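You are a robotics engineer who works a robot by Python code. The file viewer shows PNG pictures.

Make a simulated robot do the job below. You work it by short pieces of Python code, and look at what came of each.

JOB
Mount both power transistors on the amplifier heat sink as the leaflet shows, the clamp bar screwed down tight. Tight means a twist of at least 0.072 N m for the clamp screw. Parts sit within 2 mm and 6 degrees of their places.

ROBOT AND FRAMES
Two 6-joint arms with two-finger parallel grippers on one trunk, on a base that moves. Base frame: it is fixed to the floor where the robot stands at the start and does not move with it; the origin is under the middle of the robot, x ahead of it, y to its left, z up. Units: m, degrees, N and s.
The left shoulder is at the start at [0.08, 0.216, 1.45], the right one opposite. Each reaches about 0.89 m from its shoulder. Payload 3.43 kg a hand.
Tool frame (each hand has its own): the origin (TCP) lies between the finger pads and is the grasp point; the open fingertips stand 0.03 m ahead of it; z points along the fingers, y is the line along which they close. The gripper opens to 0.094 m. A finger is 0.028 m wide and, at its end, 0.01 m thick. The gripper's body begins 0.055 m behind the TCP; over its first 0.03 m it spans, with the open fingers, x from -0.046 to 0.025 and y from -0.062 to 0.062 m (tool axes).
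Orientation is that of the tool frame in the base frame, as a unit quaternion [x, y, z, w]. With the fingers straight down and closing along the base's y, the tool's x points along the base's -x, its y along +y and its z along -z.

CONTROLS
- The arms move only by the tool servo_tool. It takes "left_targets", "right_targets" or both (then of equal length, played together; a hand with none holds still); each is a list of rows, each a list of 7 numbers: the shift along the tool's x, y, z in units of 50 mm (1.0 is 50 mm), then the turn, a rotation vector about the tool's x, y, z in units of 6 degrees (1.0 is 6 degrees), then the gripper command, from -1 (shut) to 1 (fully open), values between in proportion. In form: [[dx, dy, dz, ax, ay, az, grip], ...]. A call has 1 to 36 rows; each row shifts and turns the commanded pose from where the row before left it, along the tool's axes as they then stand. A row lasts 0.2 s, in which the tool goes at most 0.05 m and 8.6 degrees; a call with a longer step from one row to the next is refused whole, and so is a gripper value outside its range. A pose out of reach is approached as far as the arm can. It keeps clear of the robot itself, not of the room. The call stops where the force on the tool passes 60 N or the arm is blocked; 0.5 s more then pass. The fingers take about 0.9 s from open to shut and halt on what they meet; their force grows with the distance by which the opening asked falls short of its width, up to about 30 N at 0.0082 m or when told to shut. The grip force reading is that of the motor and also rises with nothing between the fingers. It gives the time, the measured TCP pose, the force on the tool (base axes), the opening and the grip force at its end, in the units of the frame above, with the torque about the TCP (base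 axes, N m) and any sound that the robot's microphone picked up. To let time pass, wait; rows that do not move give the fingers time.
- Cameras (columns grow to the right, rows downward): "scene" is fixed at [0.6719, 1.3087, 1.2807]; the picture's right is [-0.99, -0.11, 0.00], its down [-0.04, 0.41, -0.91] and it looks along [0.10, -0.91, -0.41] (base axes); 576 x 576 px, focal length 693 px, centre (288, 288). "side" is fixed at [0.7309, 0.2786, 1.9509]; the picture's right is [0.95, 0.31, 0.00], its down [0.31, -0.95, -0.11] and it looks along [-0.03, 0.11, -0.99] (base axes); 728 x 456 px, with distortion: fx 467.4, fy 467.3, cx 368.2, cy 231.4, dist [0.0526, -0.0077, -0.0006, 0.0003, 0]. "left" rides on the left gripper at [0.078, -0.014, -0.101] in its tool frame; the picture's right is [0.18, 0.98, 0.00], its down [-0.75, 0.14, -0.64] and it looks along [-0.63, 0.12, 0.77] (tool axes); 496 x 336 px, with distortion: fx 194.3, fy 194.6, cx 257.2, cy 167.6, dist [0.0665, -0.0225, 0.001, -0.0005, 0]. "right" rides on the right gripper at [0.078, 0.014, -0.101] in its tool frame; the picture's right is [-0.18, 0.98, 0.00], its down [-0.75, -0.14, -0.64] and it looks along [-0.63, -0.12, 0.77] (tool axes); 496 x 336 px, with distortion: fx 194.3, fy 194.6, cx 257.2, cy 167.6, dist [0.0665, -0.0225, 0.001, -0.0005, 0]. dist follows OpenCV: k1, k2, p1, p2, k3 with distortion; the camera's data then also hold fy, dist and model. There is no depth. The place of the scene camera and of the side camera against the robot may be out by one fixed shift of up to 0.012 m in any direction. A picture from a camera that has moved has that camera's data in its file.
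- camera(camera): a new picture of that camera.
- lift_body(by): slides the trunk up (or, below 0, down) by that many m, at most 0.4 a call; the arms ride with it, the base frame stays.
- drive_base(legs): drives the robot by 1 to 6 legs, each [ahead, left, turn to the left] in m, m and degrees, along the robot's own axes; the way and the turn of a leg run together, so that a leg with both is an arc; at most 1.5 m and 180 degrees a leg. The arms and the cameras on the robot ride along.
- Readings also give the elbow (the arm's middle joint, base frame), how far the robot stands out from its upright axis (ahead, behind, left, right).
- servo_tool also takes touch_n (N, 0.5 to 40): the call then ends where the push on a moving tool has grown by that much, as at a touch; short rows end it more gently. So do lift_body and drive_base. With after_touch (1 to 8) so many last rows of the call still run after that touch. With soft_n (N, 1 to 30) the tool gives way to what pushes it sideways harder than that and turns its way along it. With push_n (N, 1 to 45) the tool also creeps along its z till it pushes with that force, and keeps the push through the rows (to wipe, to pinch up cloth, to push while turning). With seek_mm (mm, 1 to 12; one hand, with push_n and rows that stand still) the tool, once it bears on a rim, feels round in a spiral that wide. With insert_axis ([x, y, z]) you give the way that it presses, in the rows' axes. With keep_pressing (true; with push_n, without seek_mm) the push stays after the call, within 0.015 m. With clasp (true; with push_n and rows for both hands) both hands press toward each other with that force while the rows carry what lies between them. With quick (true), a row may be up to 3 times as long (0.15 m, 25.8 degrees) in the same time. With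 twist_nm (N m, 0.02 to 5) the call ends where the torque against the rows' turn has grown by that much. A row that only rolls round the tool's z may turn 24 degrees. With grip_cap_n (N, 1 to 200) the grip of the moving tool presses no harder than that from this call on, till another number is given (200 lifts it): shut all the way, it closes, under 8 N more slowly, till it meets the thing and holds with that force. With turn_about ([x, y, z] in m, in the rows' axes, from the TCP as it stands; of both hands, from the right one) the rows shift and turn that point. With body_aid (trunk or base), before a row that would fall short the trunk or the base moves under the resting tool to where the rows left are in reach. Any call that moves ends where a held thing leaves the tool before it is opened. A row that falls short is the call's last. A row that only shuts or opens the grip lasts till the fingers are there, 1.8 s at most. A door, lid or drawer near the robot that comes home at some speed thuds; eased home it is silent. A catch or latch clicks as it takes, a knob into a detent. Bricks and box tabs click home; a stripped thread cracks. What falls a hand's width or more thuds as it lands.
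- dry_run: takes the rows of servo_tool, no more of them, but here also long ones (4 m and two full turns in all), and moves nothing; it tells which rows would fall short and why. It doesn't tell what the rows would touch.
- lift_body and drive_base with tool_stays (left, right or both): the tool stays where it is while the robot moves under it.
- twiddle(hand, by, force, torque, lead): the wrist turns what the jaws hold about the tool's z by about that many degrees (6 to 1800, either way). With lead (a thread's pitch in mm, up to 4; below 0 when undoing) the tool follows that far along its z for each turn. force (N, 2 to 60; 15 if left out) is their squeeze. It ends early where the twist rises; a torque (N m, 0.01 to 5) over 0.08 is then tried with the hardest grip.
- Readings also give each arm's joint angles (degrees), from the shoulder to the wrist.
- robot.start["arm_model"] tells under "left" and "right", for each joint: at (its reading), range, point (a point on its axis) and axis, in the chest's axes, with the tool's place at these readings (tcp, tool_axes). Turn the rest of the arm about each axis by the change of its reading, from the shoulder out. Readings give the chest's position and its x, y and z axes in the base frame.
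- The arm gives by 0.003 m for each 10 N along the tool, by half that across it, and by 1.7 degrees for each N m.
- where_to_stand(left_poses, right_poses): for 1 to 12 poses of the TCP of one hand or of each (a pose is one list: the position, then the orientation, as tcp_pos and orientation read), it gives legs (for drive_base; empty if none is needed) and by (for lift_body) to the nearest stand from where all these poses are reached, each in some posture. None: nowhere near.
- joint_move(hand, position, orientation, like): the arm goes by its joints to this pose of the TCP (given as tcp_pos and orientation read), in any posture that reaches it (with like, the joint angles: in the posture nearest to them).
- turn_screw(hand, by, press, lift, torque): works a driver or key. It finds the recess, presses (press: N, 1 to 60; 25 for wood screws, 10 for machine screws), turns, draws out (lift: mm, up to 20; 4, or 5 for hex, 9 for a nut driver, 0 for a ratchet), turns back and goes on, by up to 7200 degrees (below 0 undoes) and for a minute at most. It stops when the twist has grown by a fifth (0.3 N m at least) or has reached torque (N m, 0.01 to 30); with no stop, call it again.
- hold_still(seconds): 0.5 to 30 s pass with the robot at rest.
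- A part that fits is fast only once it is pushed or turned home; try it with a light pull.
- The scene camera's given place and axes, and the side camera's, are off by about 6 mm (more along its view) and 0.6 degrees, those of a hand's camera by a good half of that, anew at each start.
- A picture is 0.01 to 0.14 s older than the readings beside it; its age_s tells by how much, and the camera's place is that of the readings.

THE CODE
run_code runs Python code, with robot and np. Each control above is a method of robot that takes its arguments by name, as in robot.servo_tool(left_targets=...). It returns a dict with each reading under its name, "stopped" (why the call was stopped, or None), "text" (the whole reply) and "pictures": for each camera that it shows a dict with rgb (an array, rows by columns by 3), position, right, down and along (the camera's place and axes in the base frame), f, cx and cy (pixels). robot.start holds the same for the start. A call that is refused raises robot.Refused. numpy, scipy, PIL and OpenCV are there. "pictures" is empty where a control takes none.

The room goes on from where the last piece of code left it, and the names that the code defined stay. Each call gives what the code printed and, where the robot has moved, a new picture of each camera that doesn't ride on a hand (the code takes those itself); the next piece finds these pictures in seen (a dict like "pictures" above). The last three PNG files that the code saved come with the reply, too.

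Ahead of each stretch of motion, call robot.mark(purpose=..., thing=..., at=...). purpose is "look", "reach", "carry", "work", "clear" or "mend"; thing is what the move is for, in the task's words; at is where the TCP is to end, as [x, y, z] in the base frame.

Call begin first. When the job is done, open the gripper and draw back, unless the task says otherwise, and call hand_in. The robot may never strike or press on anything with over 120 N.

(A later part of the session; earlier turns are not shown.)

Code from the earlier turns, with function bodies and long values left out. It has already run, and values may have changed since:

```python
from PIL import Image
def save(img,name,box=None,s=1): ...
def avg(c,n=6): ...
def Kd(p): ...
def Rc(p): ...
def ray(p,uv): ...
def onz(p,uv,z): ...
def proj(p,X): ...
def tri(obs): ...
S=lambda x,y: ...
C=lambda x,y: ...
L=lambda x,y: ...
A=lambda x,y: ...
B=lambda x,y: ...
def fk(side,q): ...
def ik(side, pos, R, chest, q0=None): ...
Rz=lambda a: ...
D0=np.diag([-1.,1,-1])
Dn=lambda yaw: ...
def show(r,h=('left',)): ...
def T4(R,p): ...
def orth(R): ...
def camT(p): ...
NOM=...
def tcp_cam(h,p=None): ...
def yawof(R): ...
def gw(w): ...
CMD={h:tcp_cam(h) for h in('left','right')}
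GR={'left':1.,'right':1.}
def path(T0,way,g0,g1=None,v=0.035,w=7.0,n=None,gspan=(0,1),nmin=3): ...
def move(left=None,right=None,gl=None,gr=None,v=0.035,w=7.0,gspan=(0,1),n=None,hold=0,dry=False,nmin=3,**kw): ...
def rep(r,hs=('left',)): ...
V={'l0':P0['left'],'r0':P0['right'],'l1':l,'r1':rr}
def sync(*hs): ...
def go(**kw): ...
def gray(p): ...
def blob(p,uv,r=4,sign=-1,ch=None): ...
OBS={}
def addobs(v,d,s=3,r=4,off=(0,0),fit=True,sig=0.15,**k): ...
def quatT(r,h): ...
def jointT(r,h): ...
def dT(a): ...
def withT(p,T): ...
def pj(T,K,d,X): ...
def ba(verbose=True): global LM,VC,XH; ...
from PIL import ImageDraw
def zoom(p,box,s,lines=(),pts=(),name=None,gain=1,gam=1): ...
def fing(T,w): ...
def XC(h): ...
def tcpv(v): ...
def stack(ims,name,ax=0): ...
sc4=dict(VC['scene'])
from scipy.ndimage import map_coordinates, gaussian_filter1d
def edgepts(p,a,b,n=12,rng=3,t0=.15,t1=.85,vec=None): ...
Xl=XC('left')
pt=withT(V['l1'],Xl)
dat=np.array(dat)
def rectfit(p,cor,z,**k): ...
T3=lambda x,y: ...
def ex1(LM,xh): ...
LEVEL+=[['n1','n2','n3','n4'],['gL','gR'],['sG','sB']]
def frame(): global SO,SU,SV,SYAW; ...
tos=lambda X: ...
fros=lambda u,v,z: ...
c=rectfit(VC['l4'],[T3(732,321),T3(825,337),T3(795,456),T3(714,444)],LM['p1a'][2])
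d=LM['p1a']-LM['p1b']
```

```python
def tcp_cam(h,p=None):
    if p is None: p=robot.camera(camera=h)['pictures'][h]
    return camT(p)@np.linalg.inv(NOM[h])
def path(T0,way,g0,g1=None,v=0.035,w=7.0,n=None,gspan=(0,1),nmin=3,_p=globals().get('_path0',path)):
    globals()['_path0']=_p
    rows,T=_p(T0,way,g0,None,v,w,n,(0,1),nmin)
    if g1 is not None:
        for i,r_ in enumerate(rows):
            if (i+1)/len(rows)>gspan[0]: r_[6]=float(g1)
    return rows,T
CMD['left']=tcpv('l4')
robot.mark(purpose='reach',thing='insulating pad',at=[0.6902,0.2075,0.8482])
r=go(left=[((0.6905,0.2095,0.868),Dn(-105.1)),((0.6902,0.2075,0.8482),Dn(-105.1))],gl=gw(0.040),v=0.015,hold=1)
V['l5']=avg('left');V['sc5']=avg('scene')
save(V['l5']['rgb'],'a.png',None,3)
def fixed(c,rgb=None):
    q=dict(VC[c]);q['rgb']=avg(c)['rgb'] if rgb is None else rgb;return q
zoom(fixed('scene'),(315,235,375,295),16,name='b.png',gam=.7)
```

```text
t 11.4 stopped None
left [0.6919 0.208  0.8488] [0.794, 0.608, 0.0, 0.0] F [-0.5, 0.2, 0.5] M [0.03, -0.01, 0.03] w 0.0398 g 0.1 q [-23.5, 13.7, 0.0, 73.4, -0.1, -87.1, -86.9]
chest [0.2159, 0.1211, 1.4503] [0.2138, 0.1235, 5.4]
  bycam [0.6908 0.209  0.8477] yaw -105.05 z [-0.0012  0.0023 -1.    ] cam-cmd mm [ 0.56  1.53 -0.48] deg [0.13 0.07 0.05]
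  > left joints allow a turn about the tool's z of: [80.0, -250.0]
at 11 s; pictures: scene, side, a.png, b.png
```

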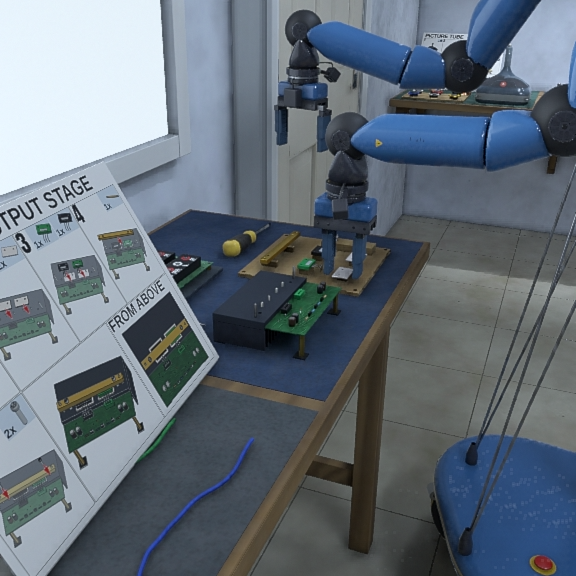

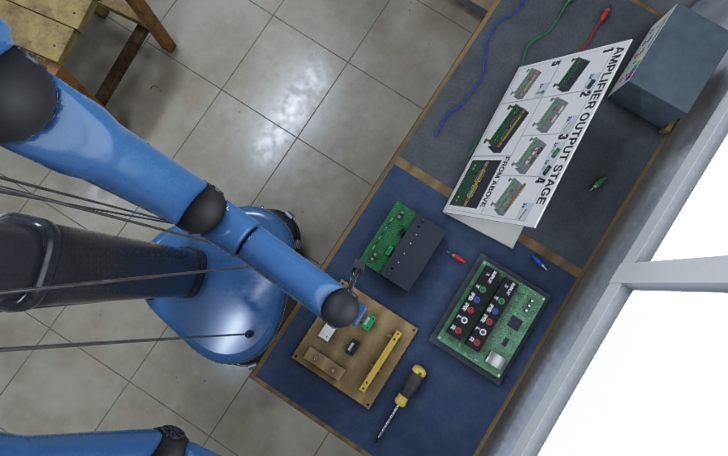

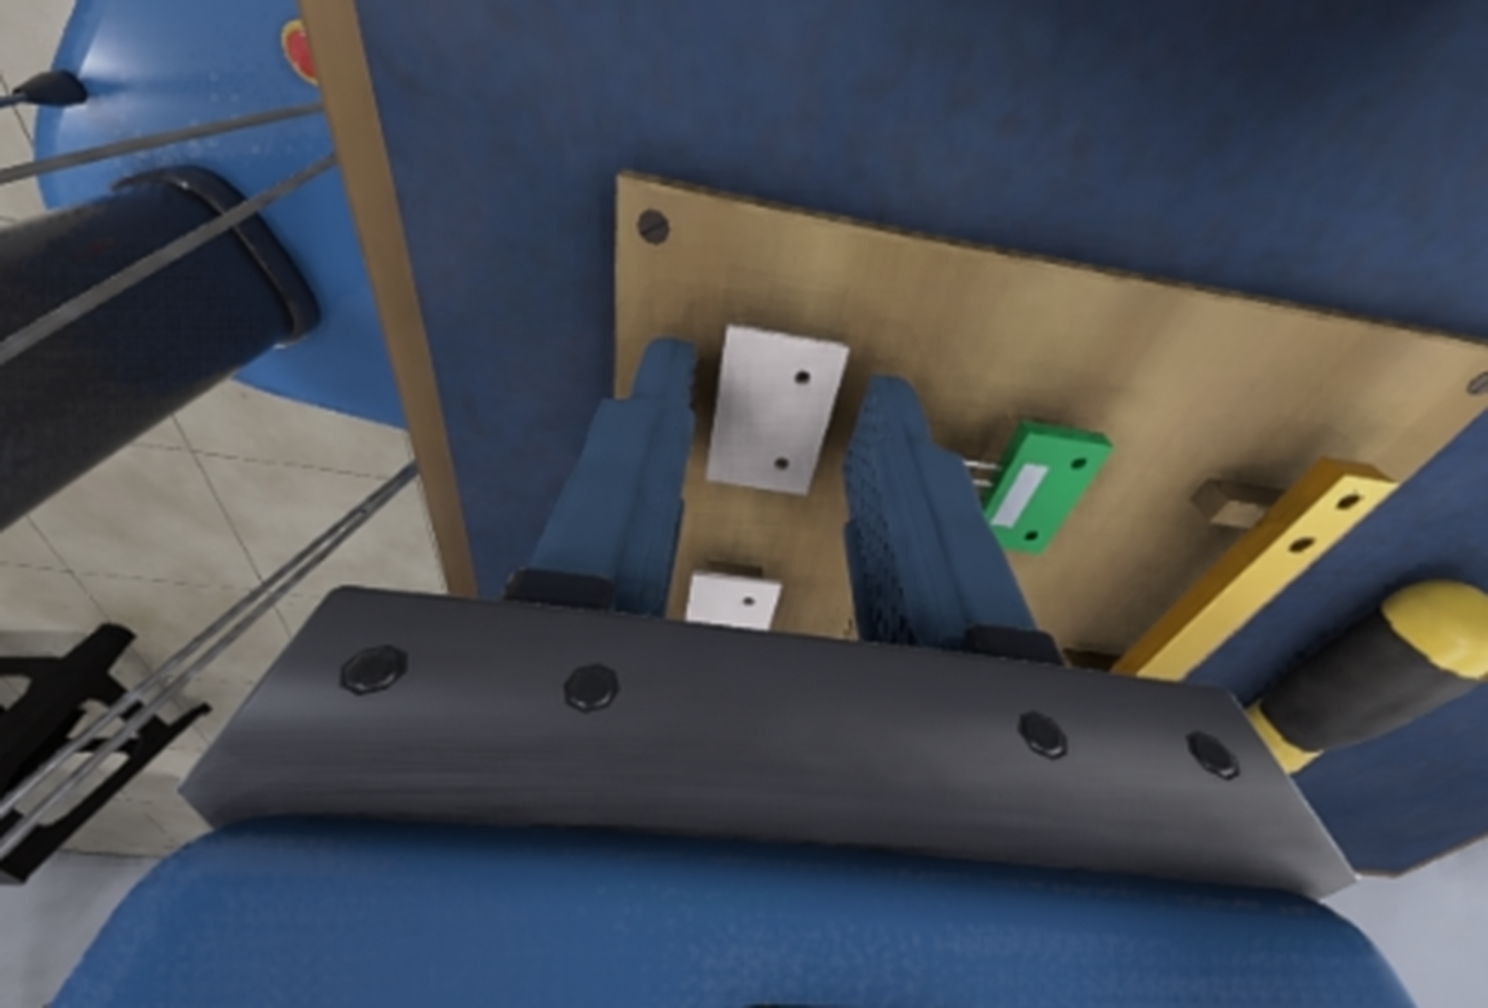

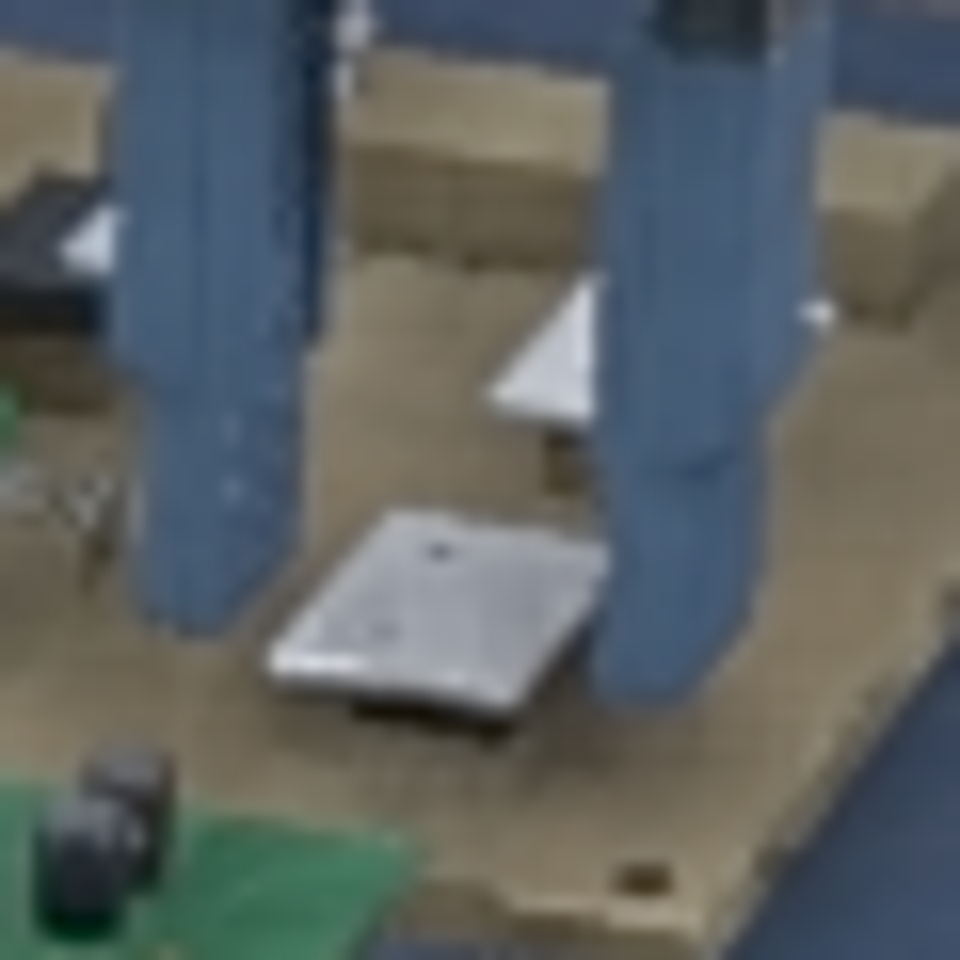

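```python
addobs('l5',dict(p1a=(803,377),p1b=(782,463),p2a=(749,601),ga=(1078,463),gb=(1031,536),b1=(1349,500),b2=(1301,544)),r=4,sig=.2)
addobs('l5',dict(t1=(653,227)),r=8,sig=.3)
addobs('l2',dict(gb=(64,232)),r=2);addobs('l3',dict(p2b=(241,501)),r=3)
ba(False);frame()
T=tcpv('l5');print(T)
for n in('p1a','p1b'): print(n,LM[n],(np.linalg.inv(T)@np.r_[LM[n],1])[:3]*1e3)
c=rectfit(VC['l5'],[T3(728,325),T3(849,346),T3(807,494),T3(707,480)],LM['p1a'][2])
c3=np.c_[c,[LM['p1a'][2]]*4];print((c3-T[:3,3])@T[:3,:3]*1e3)
zoom(fixed('scene'),(315,245,375,295),16,fing(T,.0398)+[c3[[0,1,2,3,0]]],name='b.png',gam=.7)
zoom(VC['l5'],(205,95,305,185),10,fing(T,.0398)+[c3[[0,1,2,3,0]]],name='a.png',gam=.7)
```

```text
far l2 gb [-4.4481 -1.4679]
cost 33.690229479120305 XH {'l': array([-0.3787, -0.529 ,  7.9303, -0.0848,  0.0591,  0.139 ]), 'r': array([-0.5378,  2.4277,  0.1271,  0.0316,  0.168 ,  0.196 ])} sig [0.2861 0.5673 0.5482 0.1198 0.0896 0.0961 1.3106 1.6433 1.1669 0.2596 0.1712 0.1252]
[[ 0.2598  0.9656 -0.0014  0.6908]
 [ 0.9656 -0.2598  0.0021  0.208 ]
 [ 0.0017 -0.0019 -1.      0.8477]
 [ 0.      0.      0.      1.    ]]
p1a [0.6982 0.2182 0.8218] [11.6832  4.5135 25.9813]
p1b [0.6919 0.1945 0.8217] [-12.769    4.5766  25.9797]
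[[ 20.8914 -13.9848  26.031 ]
 [ 21.0288  13.2519  25.9806]
 [-21.7395  13.0866  25.91  ]
 [-21.4842 -13.9071  25.9606]]
at 11 s; pictures: b.png, a.png
```

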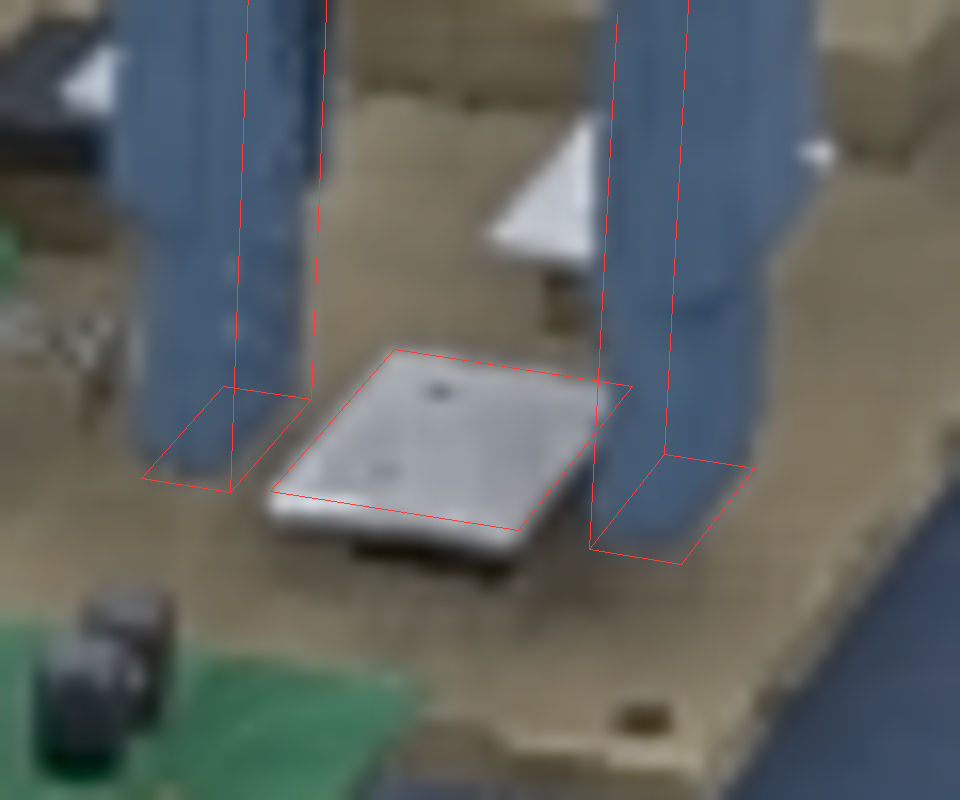

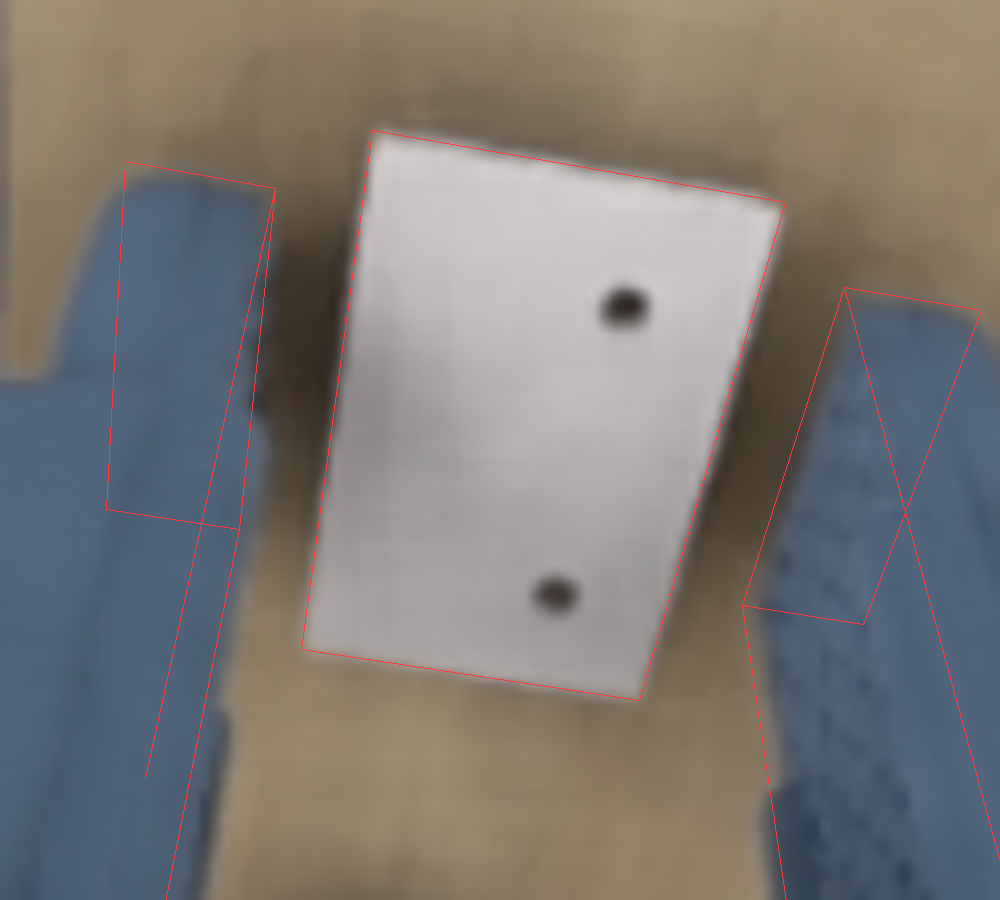

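```python
def grip(h,g,n=1,**kw):
    r=robot.servo_tool(**{h+'_targets':[[0,0,0,0,0,0,float(g)]]*n},**kw);GR[h]=float(g);rep(r,[h]);return r
r=grip('left',-1,grip_cap_n=15)
V['l6']=avg('left')
CMD['left']=tcpv('l5')
tgt=fros(0,27,0);tgt[2]=0.905
robot.mark(purpose='carry',thing='insulating pad',at=tgt.tolist())
if r['left_gripper_width']>0.02:
    r=go(left=[((0.692,0.211,0.885),Dn(-105.1)),((0.73,0.29,0.922),Dn(-105.1)),((0.78,0.385,0.918),Dn(-105.15)),(tgt,Dn(SYAW-90))],v=0.03,hold=1)
V['l7']=avg('left')
save(V['l7']['rgb'],'a.png',None,3)
stack([zoom(V[v],(205,95,305,185),7,gam=.7) for v in('l6','l7')],'b.png',1)
```

```text
t 13.2 stopped None
left [0.6919 0.2085 0.8491] [0.794, 0.608, 0.0, 0.0] F [0.3, 0.7, 1.2] M [-0.02, 0.03, 0.02] w 0.0261 g 14.0 q [-23.4, 13.6, 0.0, 73.4, -0.1, -87.2, -87.0]
chest [0.2159, 0.1217, 1.4489] [0.2138, 0.1235, 5.4]
  bycam [0.6908 0.2095 0.848 ] yaw -105.05 z [-0.0015  0.002  -1.    ] cam-cmd mm [ 0.62  1.99 -0.24] deg [0.11 0.09 0.05]
  > left joints allow a turn about the tool's z of: [80.0, -260.0]
t 16.1 stopped None
left [0.7911 0.4034 0.9066] [0.794, 0.608, 0.001, 0.001] F [-0.3, 0.5, -0.8] M [-0.02, -0.01, -0.03] w 0.0261 g 13.7 q [1.2, 27.3, 0.0, 63.3, -0.1, -90.5, -111.6]
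chest [0.2158, 0.1218, 1.4489] [0.2138, 0.1235, 5.4]
  bycam [0.7901 0.4018 0.9065] yaw -105.14 z [ 0.0015 -0.0006 -1.    ] cam-cmd mm [-2.48  0.96  1.54] deg [-0.04 -0.09  0.07]
  > left joints allow a turn about the tool's z of: [60.0, -280.0]
at 16 s; pictures: scene, side, a.png, b.png
```

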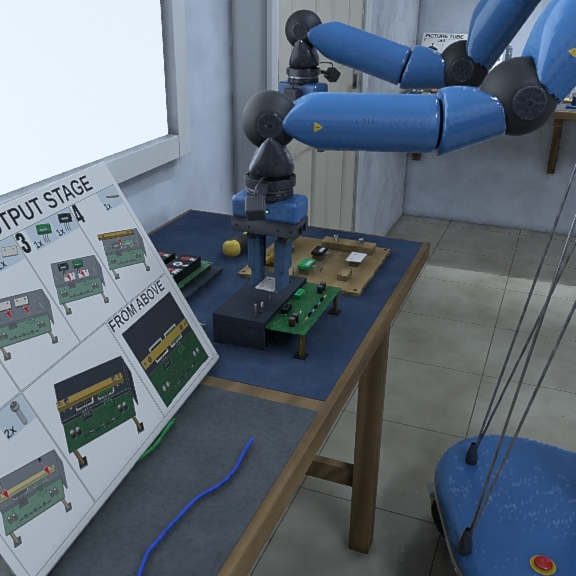

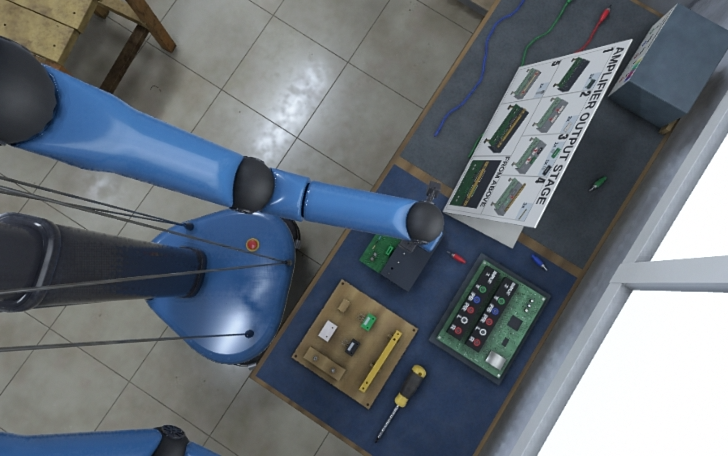

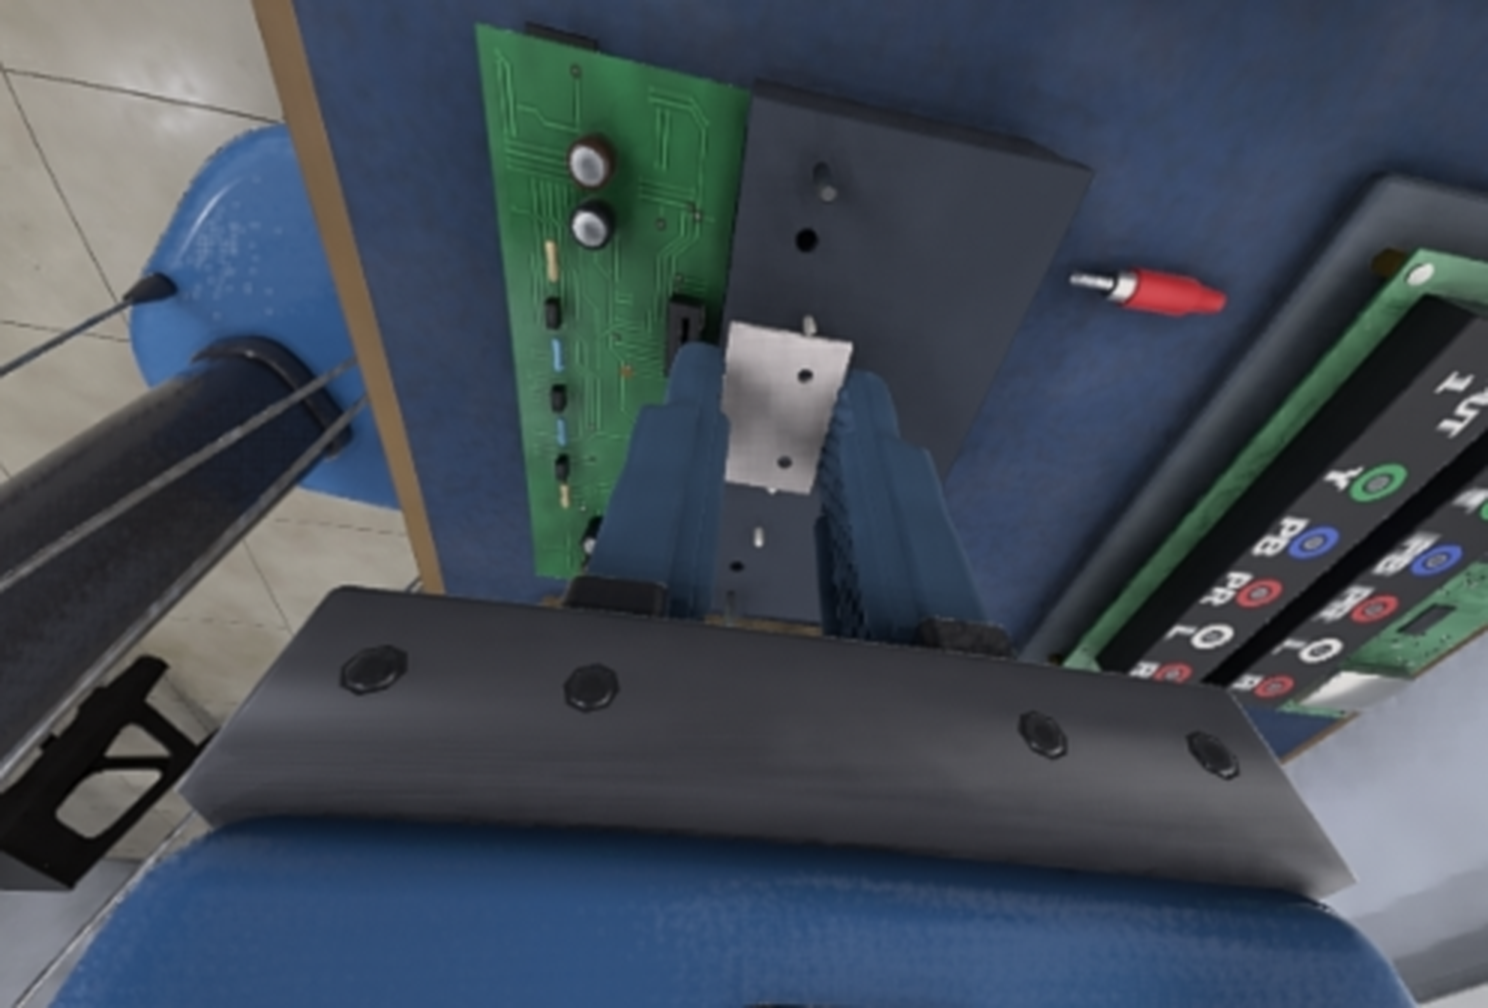

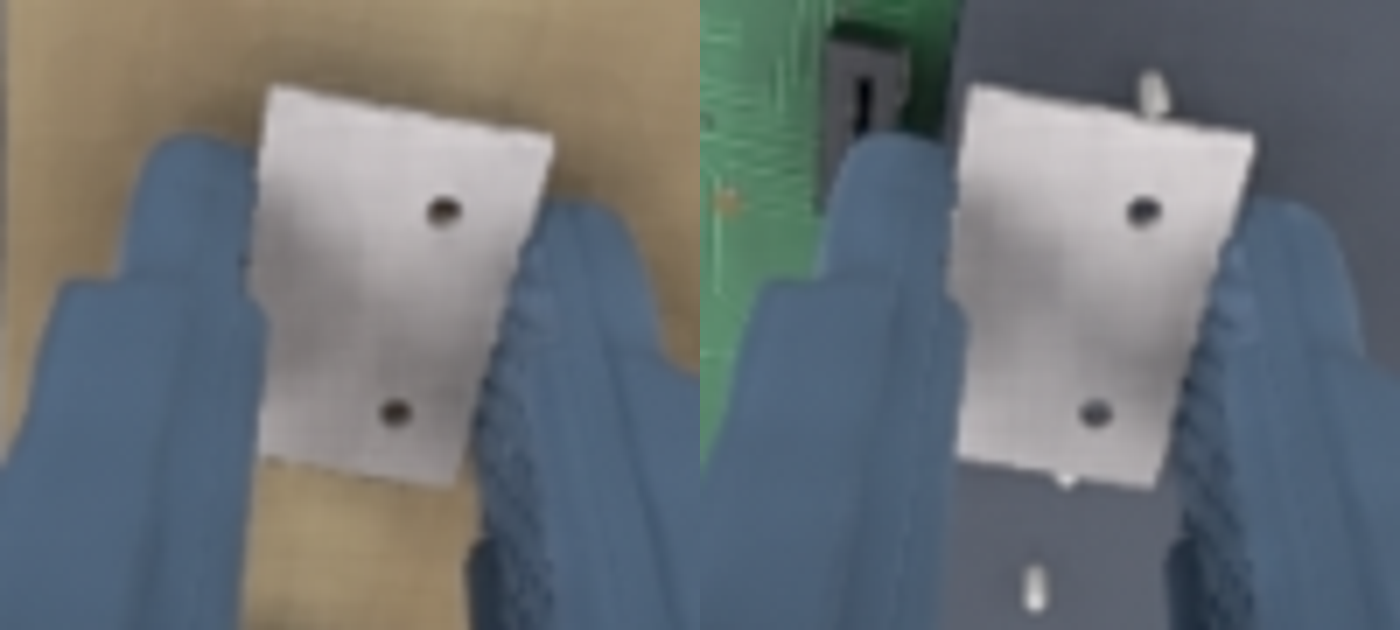

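```python
def cent(p,uv,r=4,sign=1,vec=(.3,.5,.2)):
    g=np.asarray(p['rgb'],float)@np.array(vec)*sign;uv=np.array(uv,float)
    ys,xs=np.mgrid[:g.shape[0],:g.shape[1]]
    for _ in range(4):
        d=np.hypot(xs-uv[0],ys-uv[1]);bg=np.median(g[(d>r-.5)&(d<r+1.5)]);m=d<=r
        a=g[m]-bg;top=np.sort(a)[-3:].mean();w=np.clip(a/top,.2,.65)-.2
        uv=np.array([xs[m]@w,ys[m]@w])/w.sum()
    return uv
def addc(v,d,r=4,sign=1,sig=.2,vec=(.3,.5,.2),s=3):
    for n,xy in d.items():
        uv=(np.array(xy)+.5)/s-.5;u2=cent(V[v],uv,r,sign,vec)
        if np.linalg.norm(u2-uv)>1.3: print('far',v,n,u2-uv);continue
        OBS[v,n]=(u2,sig)
def corner(p,c,a,b,L=14):
    c=np.array(T3(*c));Ls=[]
    for e in(a,b):
        d=np.array(T3(*e))-c;d/=np.linalg.norm(d);X=edgepts(p,c,c+d*L,n=10,rng=2.2,t0=.2,t1=1);m=X.mean(0);Ls.append((m,np.linalg.svd(X-m)[2][0]))
    t=np.linalg.solve(np.c_[Ls[0][1],-Ls[1][1]],Ls[1][0]-Ls[0][0]);o=Ls[0][0]+Ls[0][1]*t[0]
    if np.linalg.norm(o-c)>1.5: print('corner far',o-c)
    return o
addobs('l7',dict(holeL=(806,240)),r=7,sig=.12);addobs('l7',dict(holeR=(737,566)),r=4,sig=.12)
addc('l7',dict(n4=(759,537)),r=5)
addc('l1',dict(n4=(342,198),n3=(405,231),n2=(476,268),n1=(530,296)),r=5)
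addc('l2',dict(n4=(446,325),n3=(504,342),n1=(623,376)),r=4)
addc('l3',dict(n4=(743,482),n3=(798,466),n2=(869,446)),r=5)
addc('l7',dict(c2=(589,164),c1=(591,229)),r=8,sig=.4)
for v,d in dict(l7=dict(cu=(627,372)),l1=dict(cu=(503,151)),l2=dict(cu=(578,248)),l3=dict(cu=(823,326))).items(): addc(v,d,r=3,vec=(1,-.6,0),sig=.25)
for v,d in dict(l7=dict(r1=(551,260),r2=(557,354),r3=(562,432),r4=(565,495)),l1=dict(r1=(583,148),r2=(520,108),r3=(449,63),r4=(372,15)),l2=dict(r1=(652,226),r2=(588,204),r3=(520,180),r4=(447,154)),l3=dict(r1=(893,243),r2=(815,272),r3=(741,300),r4=(672,324))).items(): addc(v,d,r=8 if v!='l2' else 6,vec=(.5,0,.5),sig=.35)
for v,n,c,a,b in [('l7','pcbNL',(476,24),(537,576),(750,88)),('l7','pcbNR',(537,576),(476,24),(570,580)),('l1','pcbNL',(697,178),(641,297),(400,0)),('l2','pcbNL',(762,227),(727,353),(314,66)),('l2','pcbNR',(314,66),(762,227),(335,235)),('l3','pcbNL',(1035,142),(1045,325),(543,327)),('l3','pcbNR',(543,327),(1035,142),(565,360))]:
    OBS[v,n]=(corner(V[v],c,a,b,L=9 if n=='pcbNR' and v!='l2' else 14),.25)
addobs('l7',dict(gL=(828,190)),fit=False,sig=.4)
LEVEL+=[['r1','r2','r3','r4']]
def ex2(LM,xh):
    o=(LM['holeL']+LM['holeR'])/2;v=LM['holeL']-LM['holeR'];v/=np.linalg.norm(v);u=np.cross(v,[0,0,1]);f=lambda n:np.array([(LM[n]-o)@u,(LM[n]-o)@v])
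    R=[]
    for a,b in(('n1','n4'),('n2','n3'),('gL','gR'),('pcbNL','pcbNR'),('sB','sG')): R+=[f(a)[0]-f(b)[0],f(a)[1]+f(b)[1]]
    R+=[f('n1')[0]-f('n2')[0],f('gL')[0],f('n1')[1]-f('n2')[1]-np.linalg.norm(LM['p1a']-LM['p1b'])]
    return np.array(R)/0.00005
EXTRA=[ex1,ex2]
ba();frame()
for n in ['holeL','n1','n2','n3','n4','gL','sB']: print(n,tos(LM[n]))
def intool(h,p,uv,z):
    q=withT(p,XC(h));return onz(q,uv,z)
T5=tcpv('l5');zt=np.mean([(np.linalg.inv(T5)@np.r_[LM[n],1])[2] for n in('p1a','p1b')])
Ha=intool('left',V['l7'],blob(V['l7'],T3(805,376)),zt);Hb=intool('left',V['l7'],blob(V['l7'],T3(785,462)),zt);print(Ha,Hb,np.linalg.norm(Ha-Hb))
T=tcpv('l7');print(T,tos(T[:3,3]))
for H_ in(Ha,Hb): print(tos(T[:3,:3]@H_+T[:3,3]))
```

```text
far l7 c1 [-1.6098 -0.8405]
far l7 r3 [-2.4261 -0.6113]
cost 41.42521591870198 XH {'l': array([-0.4255, -0.3705,  8.0602, -0.0115,  0.0472,  0.1186]), 'r': array([-0.4975,  2.3135,  0.156 ,  0.0405,  0.1652,  0.1902])} sig [0.2702 0.5035 0.502  0.0991 0.0815 0.0911 1.2944 1.627  1.152  0.2588 0.1697 0.1232]
l0 [ 0.1   0.37 -0.08 -0.02  0.01  0.01] rms 0.03 p2a 0.06
l1 [ 0.41  0.52 -0.22 -0.04  0.    0.07] rms 0.17 r1 0.63
l2 [-0.15 -0.53  0.13  0.02  0.01  0.03] rms 0.11 pcbNR 0.40
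l3 [-0.04  0.66 -0.03  0.03 -0.08 -0.05] rms 0.11 pcbNR 0.32
l4 [ 0.18 -0.25  0.21 -0.01  0.    0.04] rms 0.07 t2 0.25
l5 [-1.07  0.31 -0.07  0.   -0.02  0.02] rms 0.06 t1 0.13
l7 [ 0.29 -0.    0.04  0.04  0.09 -0.08] rms 0.17 c2 0.41
r0 [-0.81  0.33 -0.43 -0.05 -0.06  0.01] rms 0.05 t4 0.10
r1 [-0.05 -0.06 -0.07  0.01 -0.   -0.02] rms 0.05 b2 0.10
r2 [ 0.34 -0.11  0.25  0.03  0.05 -0.02] rms 0.06 t2 0.11
r3 [-0.16  0.06 -0.12 -0.04 -0.01  0.04] rms 0.08 t4 0.12
scene [ 3.85 -1.44  5.13  0.05  0.12 -0.62] rms 0.32 p1b 0.96
side [-1.07 10.6   0.15 -0.14 -0.22  0.31] rms 0.07 n3 0.13
b1 [829.3332 176.0262 827.7945] [0.52 0.53 0.71]
b2 [825.3127 161.6357 827.7847] [0.53 0.55 0.71]
b3 [793.2793  48.5194 827.7889] [0.62 0.66 0.72]
b4 [789.2097  34.1241 827.7887] [0.64 0.68 0.72]
c1 [749.7266 439.2315 852.2122] [0.46 0.45 0.87]
c2 [752.9267 451.9297 852.2156] [0.43 0.44 0.86]
cu [745.6785 396.9114 840.1109] [0.39 0.43 0.85]
gL [804.7893 446.2959 866.6998] [0.44 0.47 0.77]
gR [765.8961 303.1234 866.7057] [0.39 0.47 0.77]
ga [763.3967 191.7391 826.0827] [0.46 0.52 0.73]
holeL [800.7784 431.5689 846.7291] [0.42 0.44 0.74]
holeR [769.8802 317.842  846.7615] [0.38 0.44 0.74]
n1 [800.3558 411.1536 850.8552] [0.42 0.44 0.76]
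n2 [793.97   387.646  850.8621] [0.41 0.43 0.76]
n3 [786.2351 359.1679 850.8845] [0.4  0.44 0.76]
n4 [779.852  335.6743 850.868 ] [0.4  0.44 0.75]
p1a [698.0494 218.0084 821.7324] [0.4  0.47 0.71]
p1b [691.7578 194.4673 821.7328] [0.42 0.49 0.71]
p2a [677.7565 142.4349 821.7207] [0.48 0.55 0.71]
p2b [671.4152 118.8522 821.7056] [0.52 0.58 0.71]
pcbNL [733.8467 476.6137 839.8322] [0.42 0.44 0.78]
pcbNR [689.3465 312.8487 839.8494] [0.37 0.46 0.78]
r1 [734.4077 429.7664 841.8847] [0.41 0.44 0.81]
r2 [727.6069 404.3623 841.8914] [0.39 0.43 0.81]
r3 [720.6468 378.4084 841.8899] [0.41 0.46 0.81]
r4 [713.6878 352.8677 841.8917] [0.38 0.47 0.81]
sB [766.1955 408.2852 845.8623] [0.56 0.45 1.13]
sG [751.8352 355.4243 845.8693] [0.51 0.51 1.12]
t1 [668.3756 248.1093 808.032 ] [0.41 0.43 0.71]
t2 [864.7202 194.769  808.0375] [0.54 0.55 0.71]
t3 [811.392   -1.5202 808.0293] [0.66 0.71 0.72]
t4 [614.8702  51.8155 808.0062] [0.61 0.67 0.72]
holeL [ 0.     58.9247 -0.0162]
n1 [ 4.9447 39.1128  4.1099]
n2 [ 4.9456 14.7533  4.1168]
n3 [  4.9478 -14.7566   4.1392]
n4 [  4.9477 -39.1019   4.1227]
gL [ 0.0093 74.1881 19.9545]
sB [-27.2686  27.3884  -0.8829]
[0.0122 0.0049 0.0261] [-0.0122  0.0052  0.0261] 0.024367710482112004
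[[ 0.2598  0.9657  0.0014  0.7902]
 [ 0.9657 -0.2598  0.0011  0.4021]
 [ 0.0014  0.001  -1.      0.9065]
 [ 0.      0.      0.      1.    ]] [-2.5046 27.7229 59.7552]
[ 2.3963 39.9291 33.7241]
[ 2.7227 15.5636 33.6902]
at 16 s; pictures: none, as the robot has not moved
```

```python
def edge_tool(h,p,a,b,z,**k):
    q=withT(p,XC(h));e=edgepts(q,T3(*a),T3(*b),**k);X=np.array([onz(q,x,z) for x in e]);c=X.mean(0);d=np.linalg.svd(X-c)[2][0]
    if d@(X[-1]-X[0])<0:d=-d
    return np.round(c*1e3,2),round(np.degrees(np.arctan2(d[1],d[0])),2)
for v,cs in(('l5',[(728,325),(849,346),(807,494),(707,480)]),('l6',[(731,321),(852,342),(810,493),(712,479)]),('l7',[(731,321),(852,342),(810,493),(712,479)])):
    print(v,edge_tool('left',V[v],cs[0],cs[1],.026,n=24,t0=.1,t1=.9),edge_tool('left',V[v],cs[3],cs[2],.025,n=24,t0=.2,t1=.9))
    print('   ',edge_tool('left',V[v],cs[3],cs[0],.025,t0=.8,t1=.95),edge_tool('left',V[v],cs[2],cs[1],.025,t0=.8,t1=.95),edge_tool('left',V[v],cs[2],cs[1],.025,t0=.05,t1=.2))
    for uv in((805,376),(784,462)):
        print('   ',[np.round(intool('left',V[v],f,zt)*1e3,2) for f in(blob(V[v],T3(*uv)),cent(V[v],T3(*uv),4,-1))])
stack([zoom(V[v],(250,112,285,165),16) for v in('l5','l6','l7')],'a.png',1)
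```

```text
l5 (array([20.92, -0.54, 26.  ]), np.float64(89.59)) (array([-20.86,   0.9 ,  25.  ]), np.float64(90.56))
    (array([ 16.7, -14. ,  25. ]), np.float64(1.89)) (array([16.81, 12.89, 25.  ]), np.float64(-0.98)) (array([-14.46,  12.75,  25.  ]), np.float64(1.75))
    [array([11.64,  4.47, 26.05]), array([11.62,  4.46, 26.05])]
    [array([-12.87,   4.51,  26.05]), array([-12.89,   4.5 ,  26.05])]
l6 (array([21.45, -0.06, 26.  ]), np.float64(90.15)) (array([-20.16,   1.83,  25.  ]), np.float64(92.45))
    (array([ 17.65, -13.38,  25.  ]), np.float64(0.16)) (array([17.76, 13.43, 25.  ]), np.float64(0.23)) (array([-13.88,  13.3 ,  25.  ]), np.float64(-1.64))
    [array([12.21,  4.94, 26.05]), array([12.18,  4.97, 26.05])]
    [array([-12.13,   5.13,  26.05]), array([-12.16,   5.12,  26.05])]
l7 (array([21.5 , -0.06, 26.  ]), np.float64(90.56)) (array([-20.56,   1.86,  25.  ]), np.float64(91.87))
    (array([ 17.65, -13.38,  25.  ]), np.float64(0.26)) (array([17.75, 13.45, 25.  ]), np.float64(0.06)) (array([-13.89,  13.37,  25.  ]), np.float64(-2.78))
    [array([12.16,  4.9 , 26.05]), array([12.15,  4.95, 26.05])]
    [array([-12.21,   5.17,  26.05]), array([-12.25,   5.14,  26.05])]
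at 16 s; pictures: a.png
```

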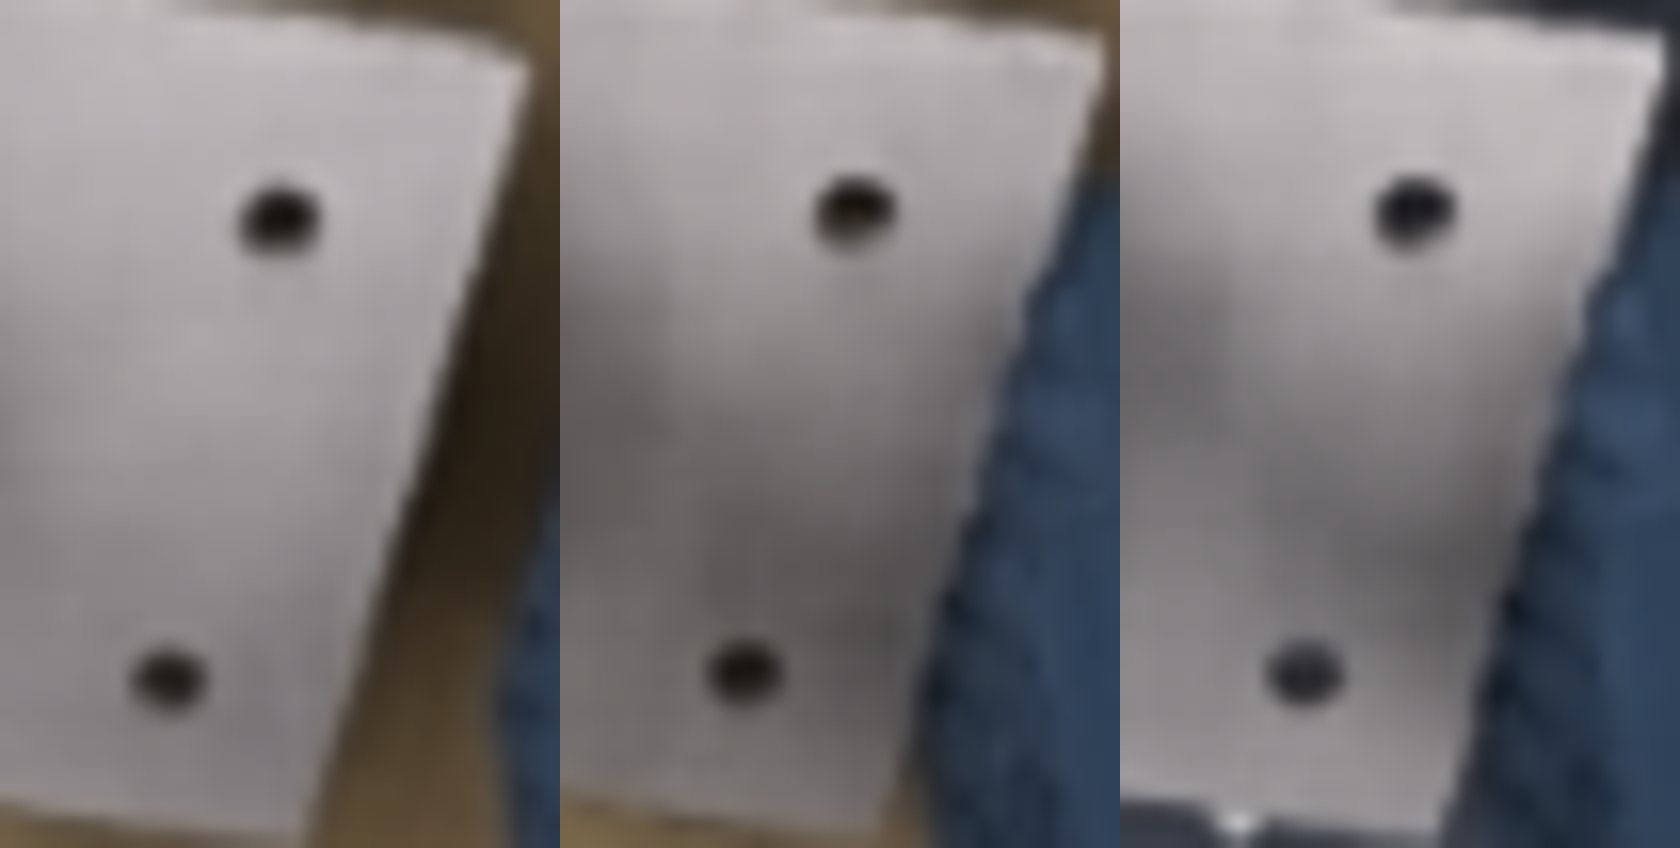

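```python
def auto(v,names,r=4,sig=.2,sign=-1,fn='blob',tol=3.5,**k):
    h='left' if v[0]=='l' else 'right'
    q=VC[v] if v in VC else withT(V[v],tcp_cam(h,V[v])@XC(h))
    for n in names:
        uv=proj(q,LM[n])[0];u2=blob(V[v],uv,r,sign) if fn=='blob' else cent(V[v],uv,r,sign,**k)
        u2=blob(V[v],u2,r,sign) if fn=='blob' else u2
        if np.linalg.norm(u2-uv)>tol: print('far',v,n,u2-uv);continue
        OBS[v,n]=(u2,sig)
auto('l6',['p2a','ga','gb','b1','b2'],sig=.15);auto('l6',['t1'],r=8,sig=.3)
for n in ['p2a','ga','gb','b1','b2','t1']:
    if ('l6',n) in OBS: print(n,OBS['l6',n][0]-OBS['l5',n][0])
ba(False);frame()
print(tcpv('l5')[:3,3]*1e3,tcpv('l6')[:3,3]*1e3)
T6=tcpv('l6');print([(np.linalg.inv(T6)@np.r_[LM[n],1])[:3]*1e3 for n in('p1a','p1b')])
```

```text
Traceback (most recent call last):
  File "code19", line 10, in <module>
    auto('l6',['p2a','ga','gb','b1','b2'],sig=.15);auto('l6',['t1'],r=8,sig=.3)
    ~~~~^^^^^^^^^^^^^^^^^^^^^^^^^^^^^^^^^^^^^^^^^^
  File "code19", line 6, in auto
    uv=proj(q,LM[n])[0];u2=blob(V[v],uv,r,sign) if fn=='blob' else cent(V[v],uv,r,sign,**k)
              ~~^^^
KeyError: 'gb'
at 16 s; pictures: none, as the robot has not moved
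```

```python
auto('l6',['p2a','ga','b1','b2'],sig=.15);auto('l6',['t1'],r=8,sig=.3)
for n in ['p2a','ga','b1','b2','t1']:
    if ('l6',n) in OBS: print(n,OBS['l6',n][0]-OBS['l5',n][0])
ba(False);frame()
print(tcpv('l5')[:3,3]*1e3,tcpv('l6')[:3,3]*1e3)
T6=tcpv('l6');print([(np.linalg.inv(T6)@np.r_[LM[n],1])[:3]*1e3 for n in('p1a','p1b')])
print(blob(V['l6'],T3(805,376))-OBS['l5','p1a'][0],blob(V['l6'],T3(784,462))-OBS['l5','p1b'][0])
```

```text
p2a [0.0164 0.0436]
ga [-0.2871  0.195 ]
b1 [-0.4351  0.1025]
b2 [-0.5399  0.0665]
t1 [0.0277 0.5399]
cost 43.237393099505475 XH {'l': array([-0.3957, -0.2574,  8.1543, -0.0139,  0.0393,  0.1424]), 'r': array([-0.2165,  2.3552,  0.1856,  0.0519,  0.1469,  0.2039])} sig [0.2721 0.4949 0.4962 0.0984 0.0802 0.0887 1.2823 1.6226 1.1428 0.2589 0.1689 0.123 ]
[690.7917 208.2234 847.7969] [690.8607 208.5665 848.0347]
[array([11.1349,  4.5183, 26.2619]), array([-13.2218,   4.5599,  26.2344])]
[ 0.8537 -0.6377] [ 0.9931 -0.6532]
at 16 s; pictures: none, as the robot has not moved
```

```python
def align(Ha,Hb,Wa,Wb,z):
    # level tool pose that brings tool points Ha,Hb over Wa,Wb with their mean at world height z
    dh=D0@(Ha-Hb);dw=Wa-Wb;yaw=np.degrees(np.arctan2(dw[1],dw[0])-np.arctan2(dh[1],dh[0]))
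    R=Dn(yaw);p=(Wa+Wb)/2;p[2]=z;return p-R@((Ha+Hb)/2),R
zt=0.02625
Ha=intool('left',V['l7'],blob(V['l7'],T3(805,376)),zt);Hb=intool('left',V['l7'],blob(V['l7'],T3(785,462)),zt)
Ha[1]+=0.00004;Hb[1]-=0.00004
p,R=align(Ha,Hb,LM['n1'],LM['n2'],SO[2]+0.0115);print(p,yawof(R))
CMD['left']=tcpv('l7')
robot.mark(purpose='carry',thing='insulating pad',at=p.tolist())
r=go(left=[(p,R)],v=0.008,hold=2)
V['l8']=avg('left')
save(V['l8']['rgb'],'a.png',None,3)
zoom(fixed('scene'),(235,270,305,330),14,name='b.png',gam=.7)
```

```text
[0.7924 0.4011 0.8846] -105.63375685199769
t 17.5 stopped None
left [0.7948 0.4005 0.8833] [0.796, 0.605, 0.001, -0.001] F [-0.3, 0.1, -0.2] M [-0.01, 0.01, 0.04] w 0.0261 g 14.1 q [0.8, 28.9, 0.0, 56.6, -0.1, -85.5, -111.7]
chest [0.216, 0.1218, 1.4489] [0.2138, 0.1235, 5.4]
  bycam [0.7945 0.4009 0.8836] yaw -105.60 z [ 0.0017  0.0012 -1.    ] cam-cmd mm [ 2.14 -0.25 -0.99] deg [ 0.07 -0.1   0.04]
  > left joints allow a turn about the tool's z of: [60.0, -280.0]
at 18 s; pictures: scene, side, a.png, b.png
```

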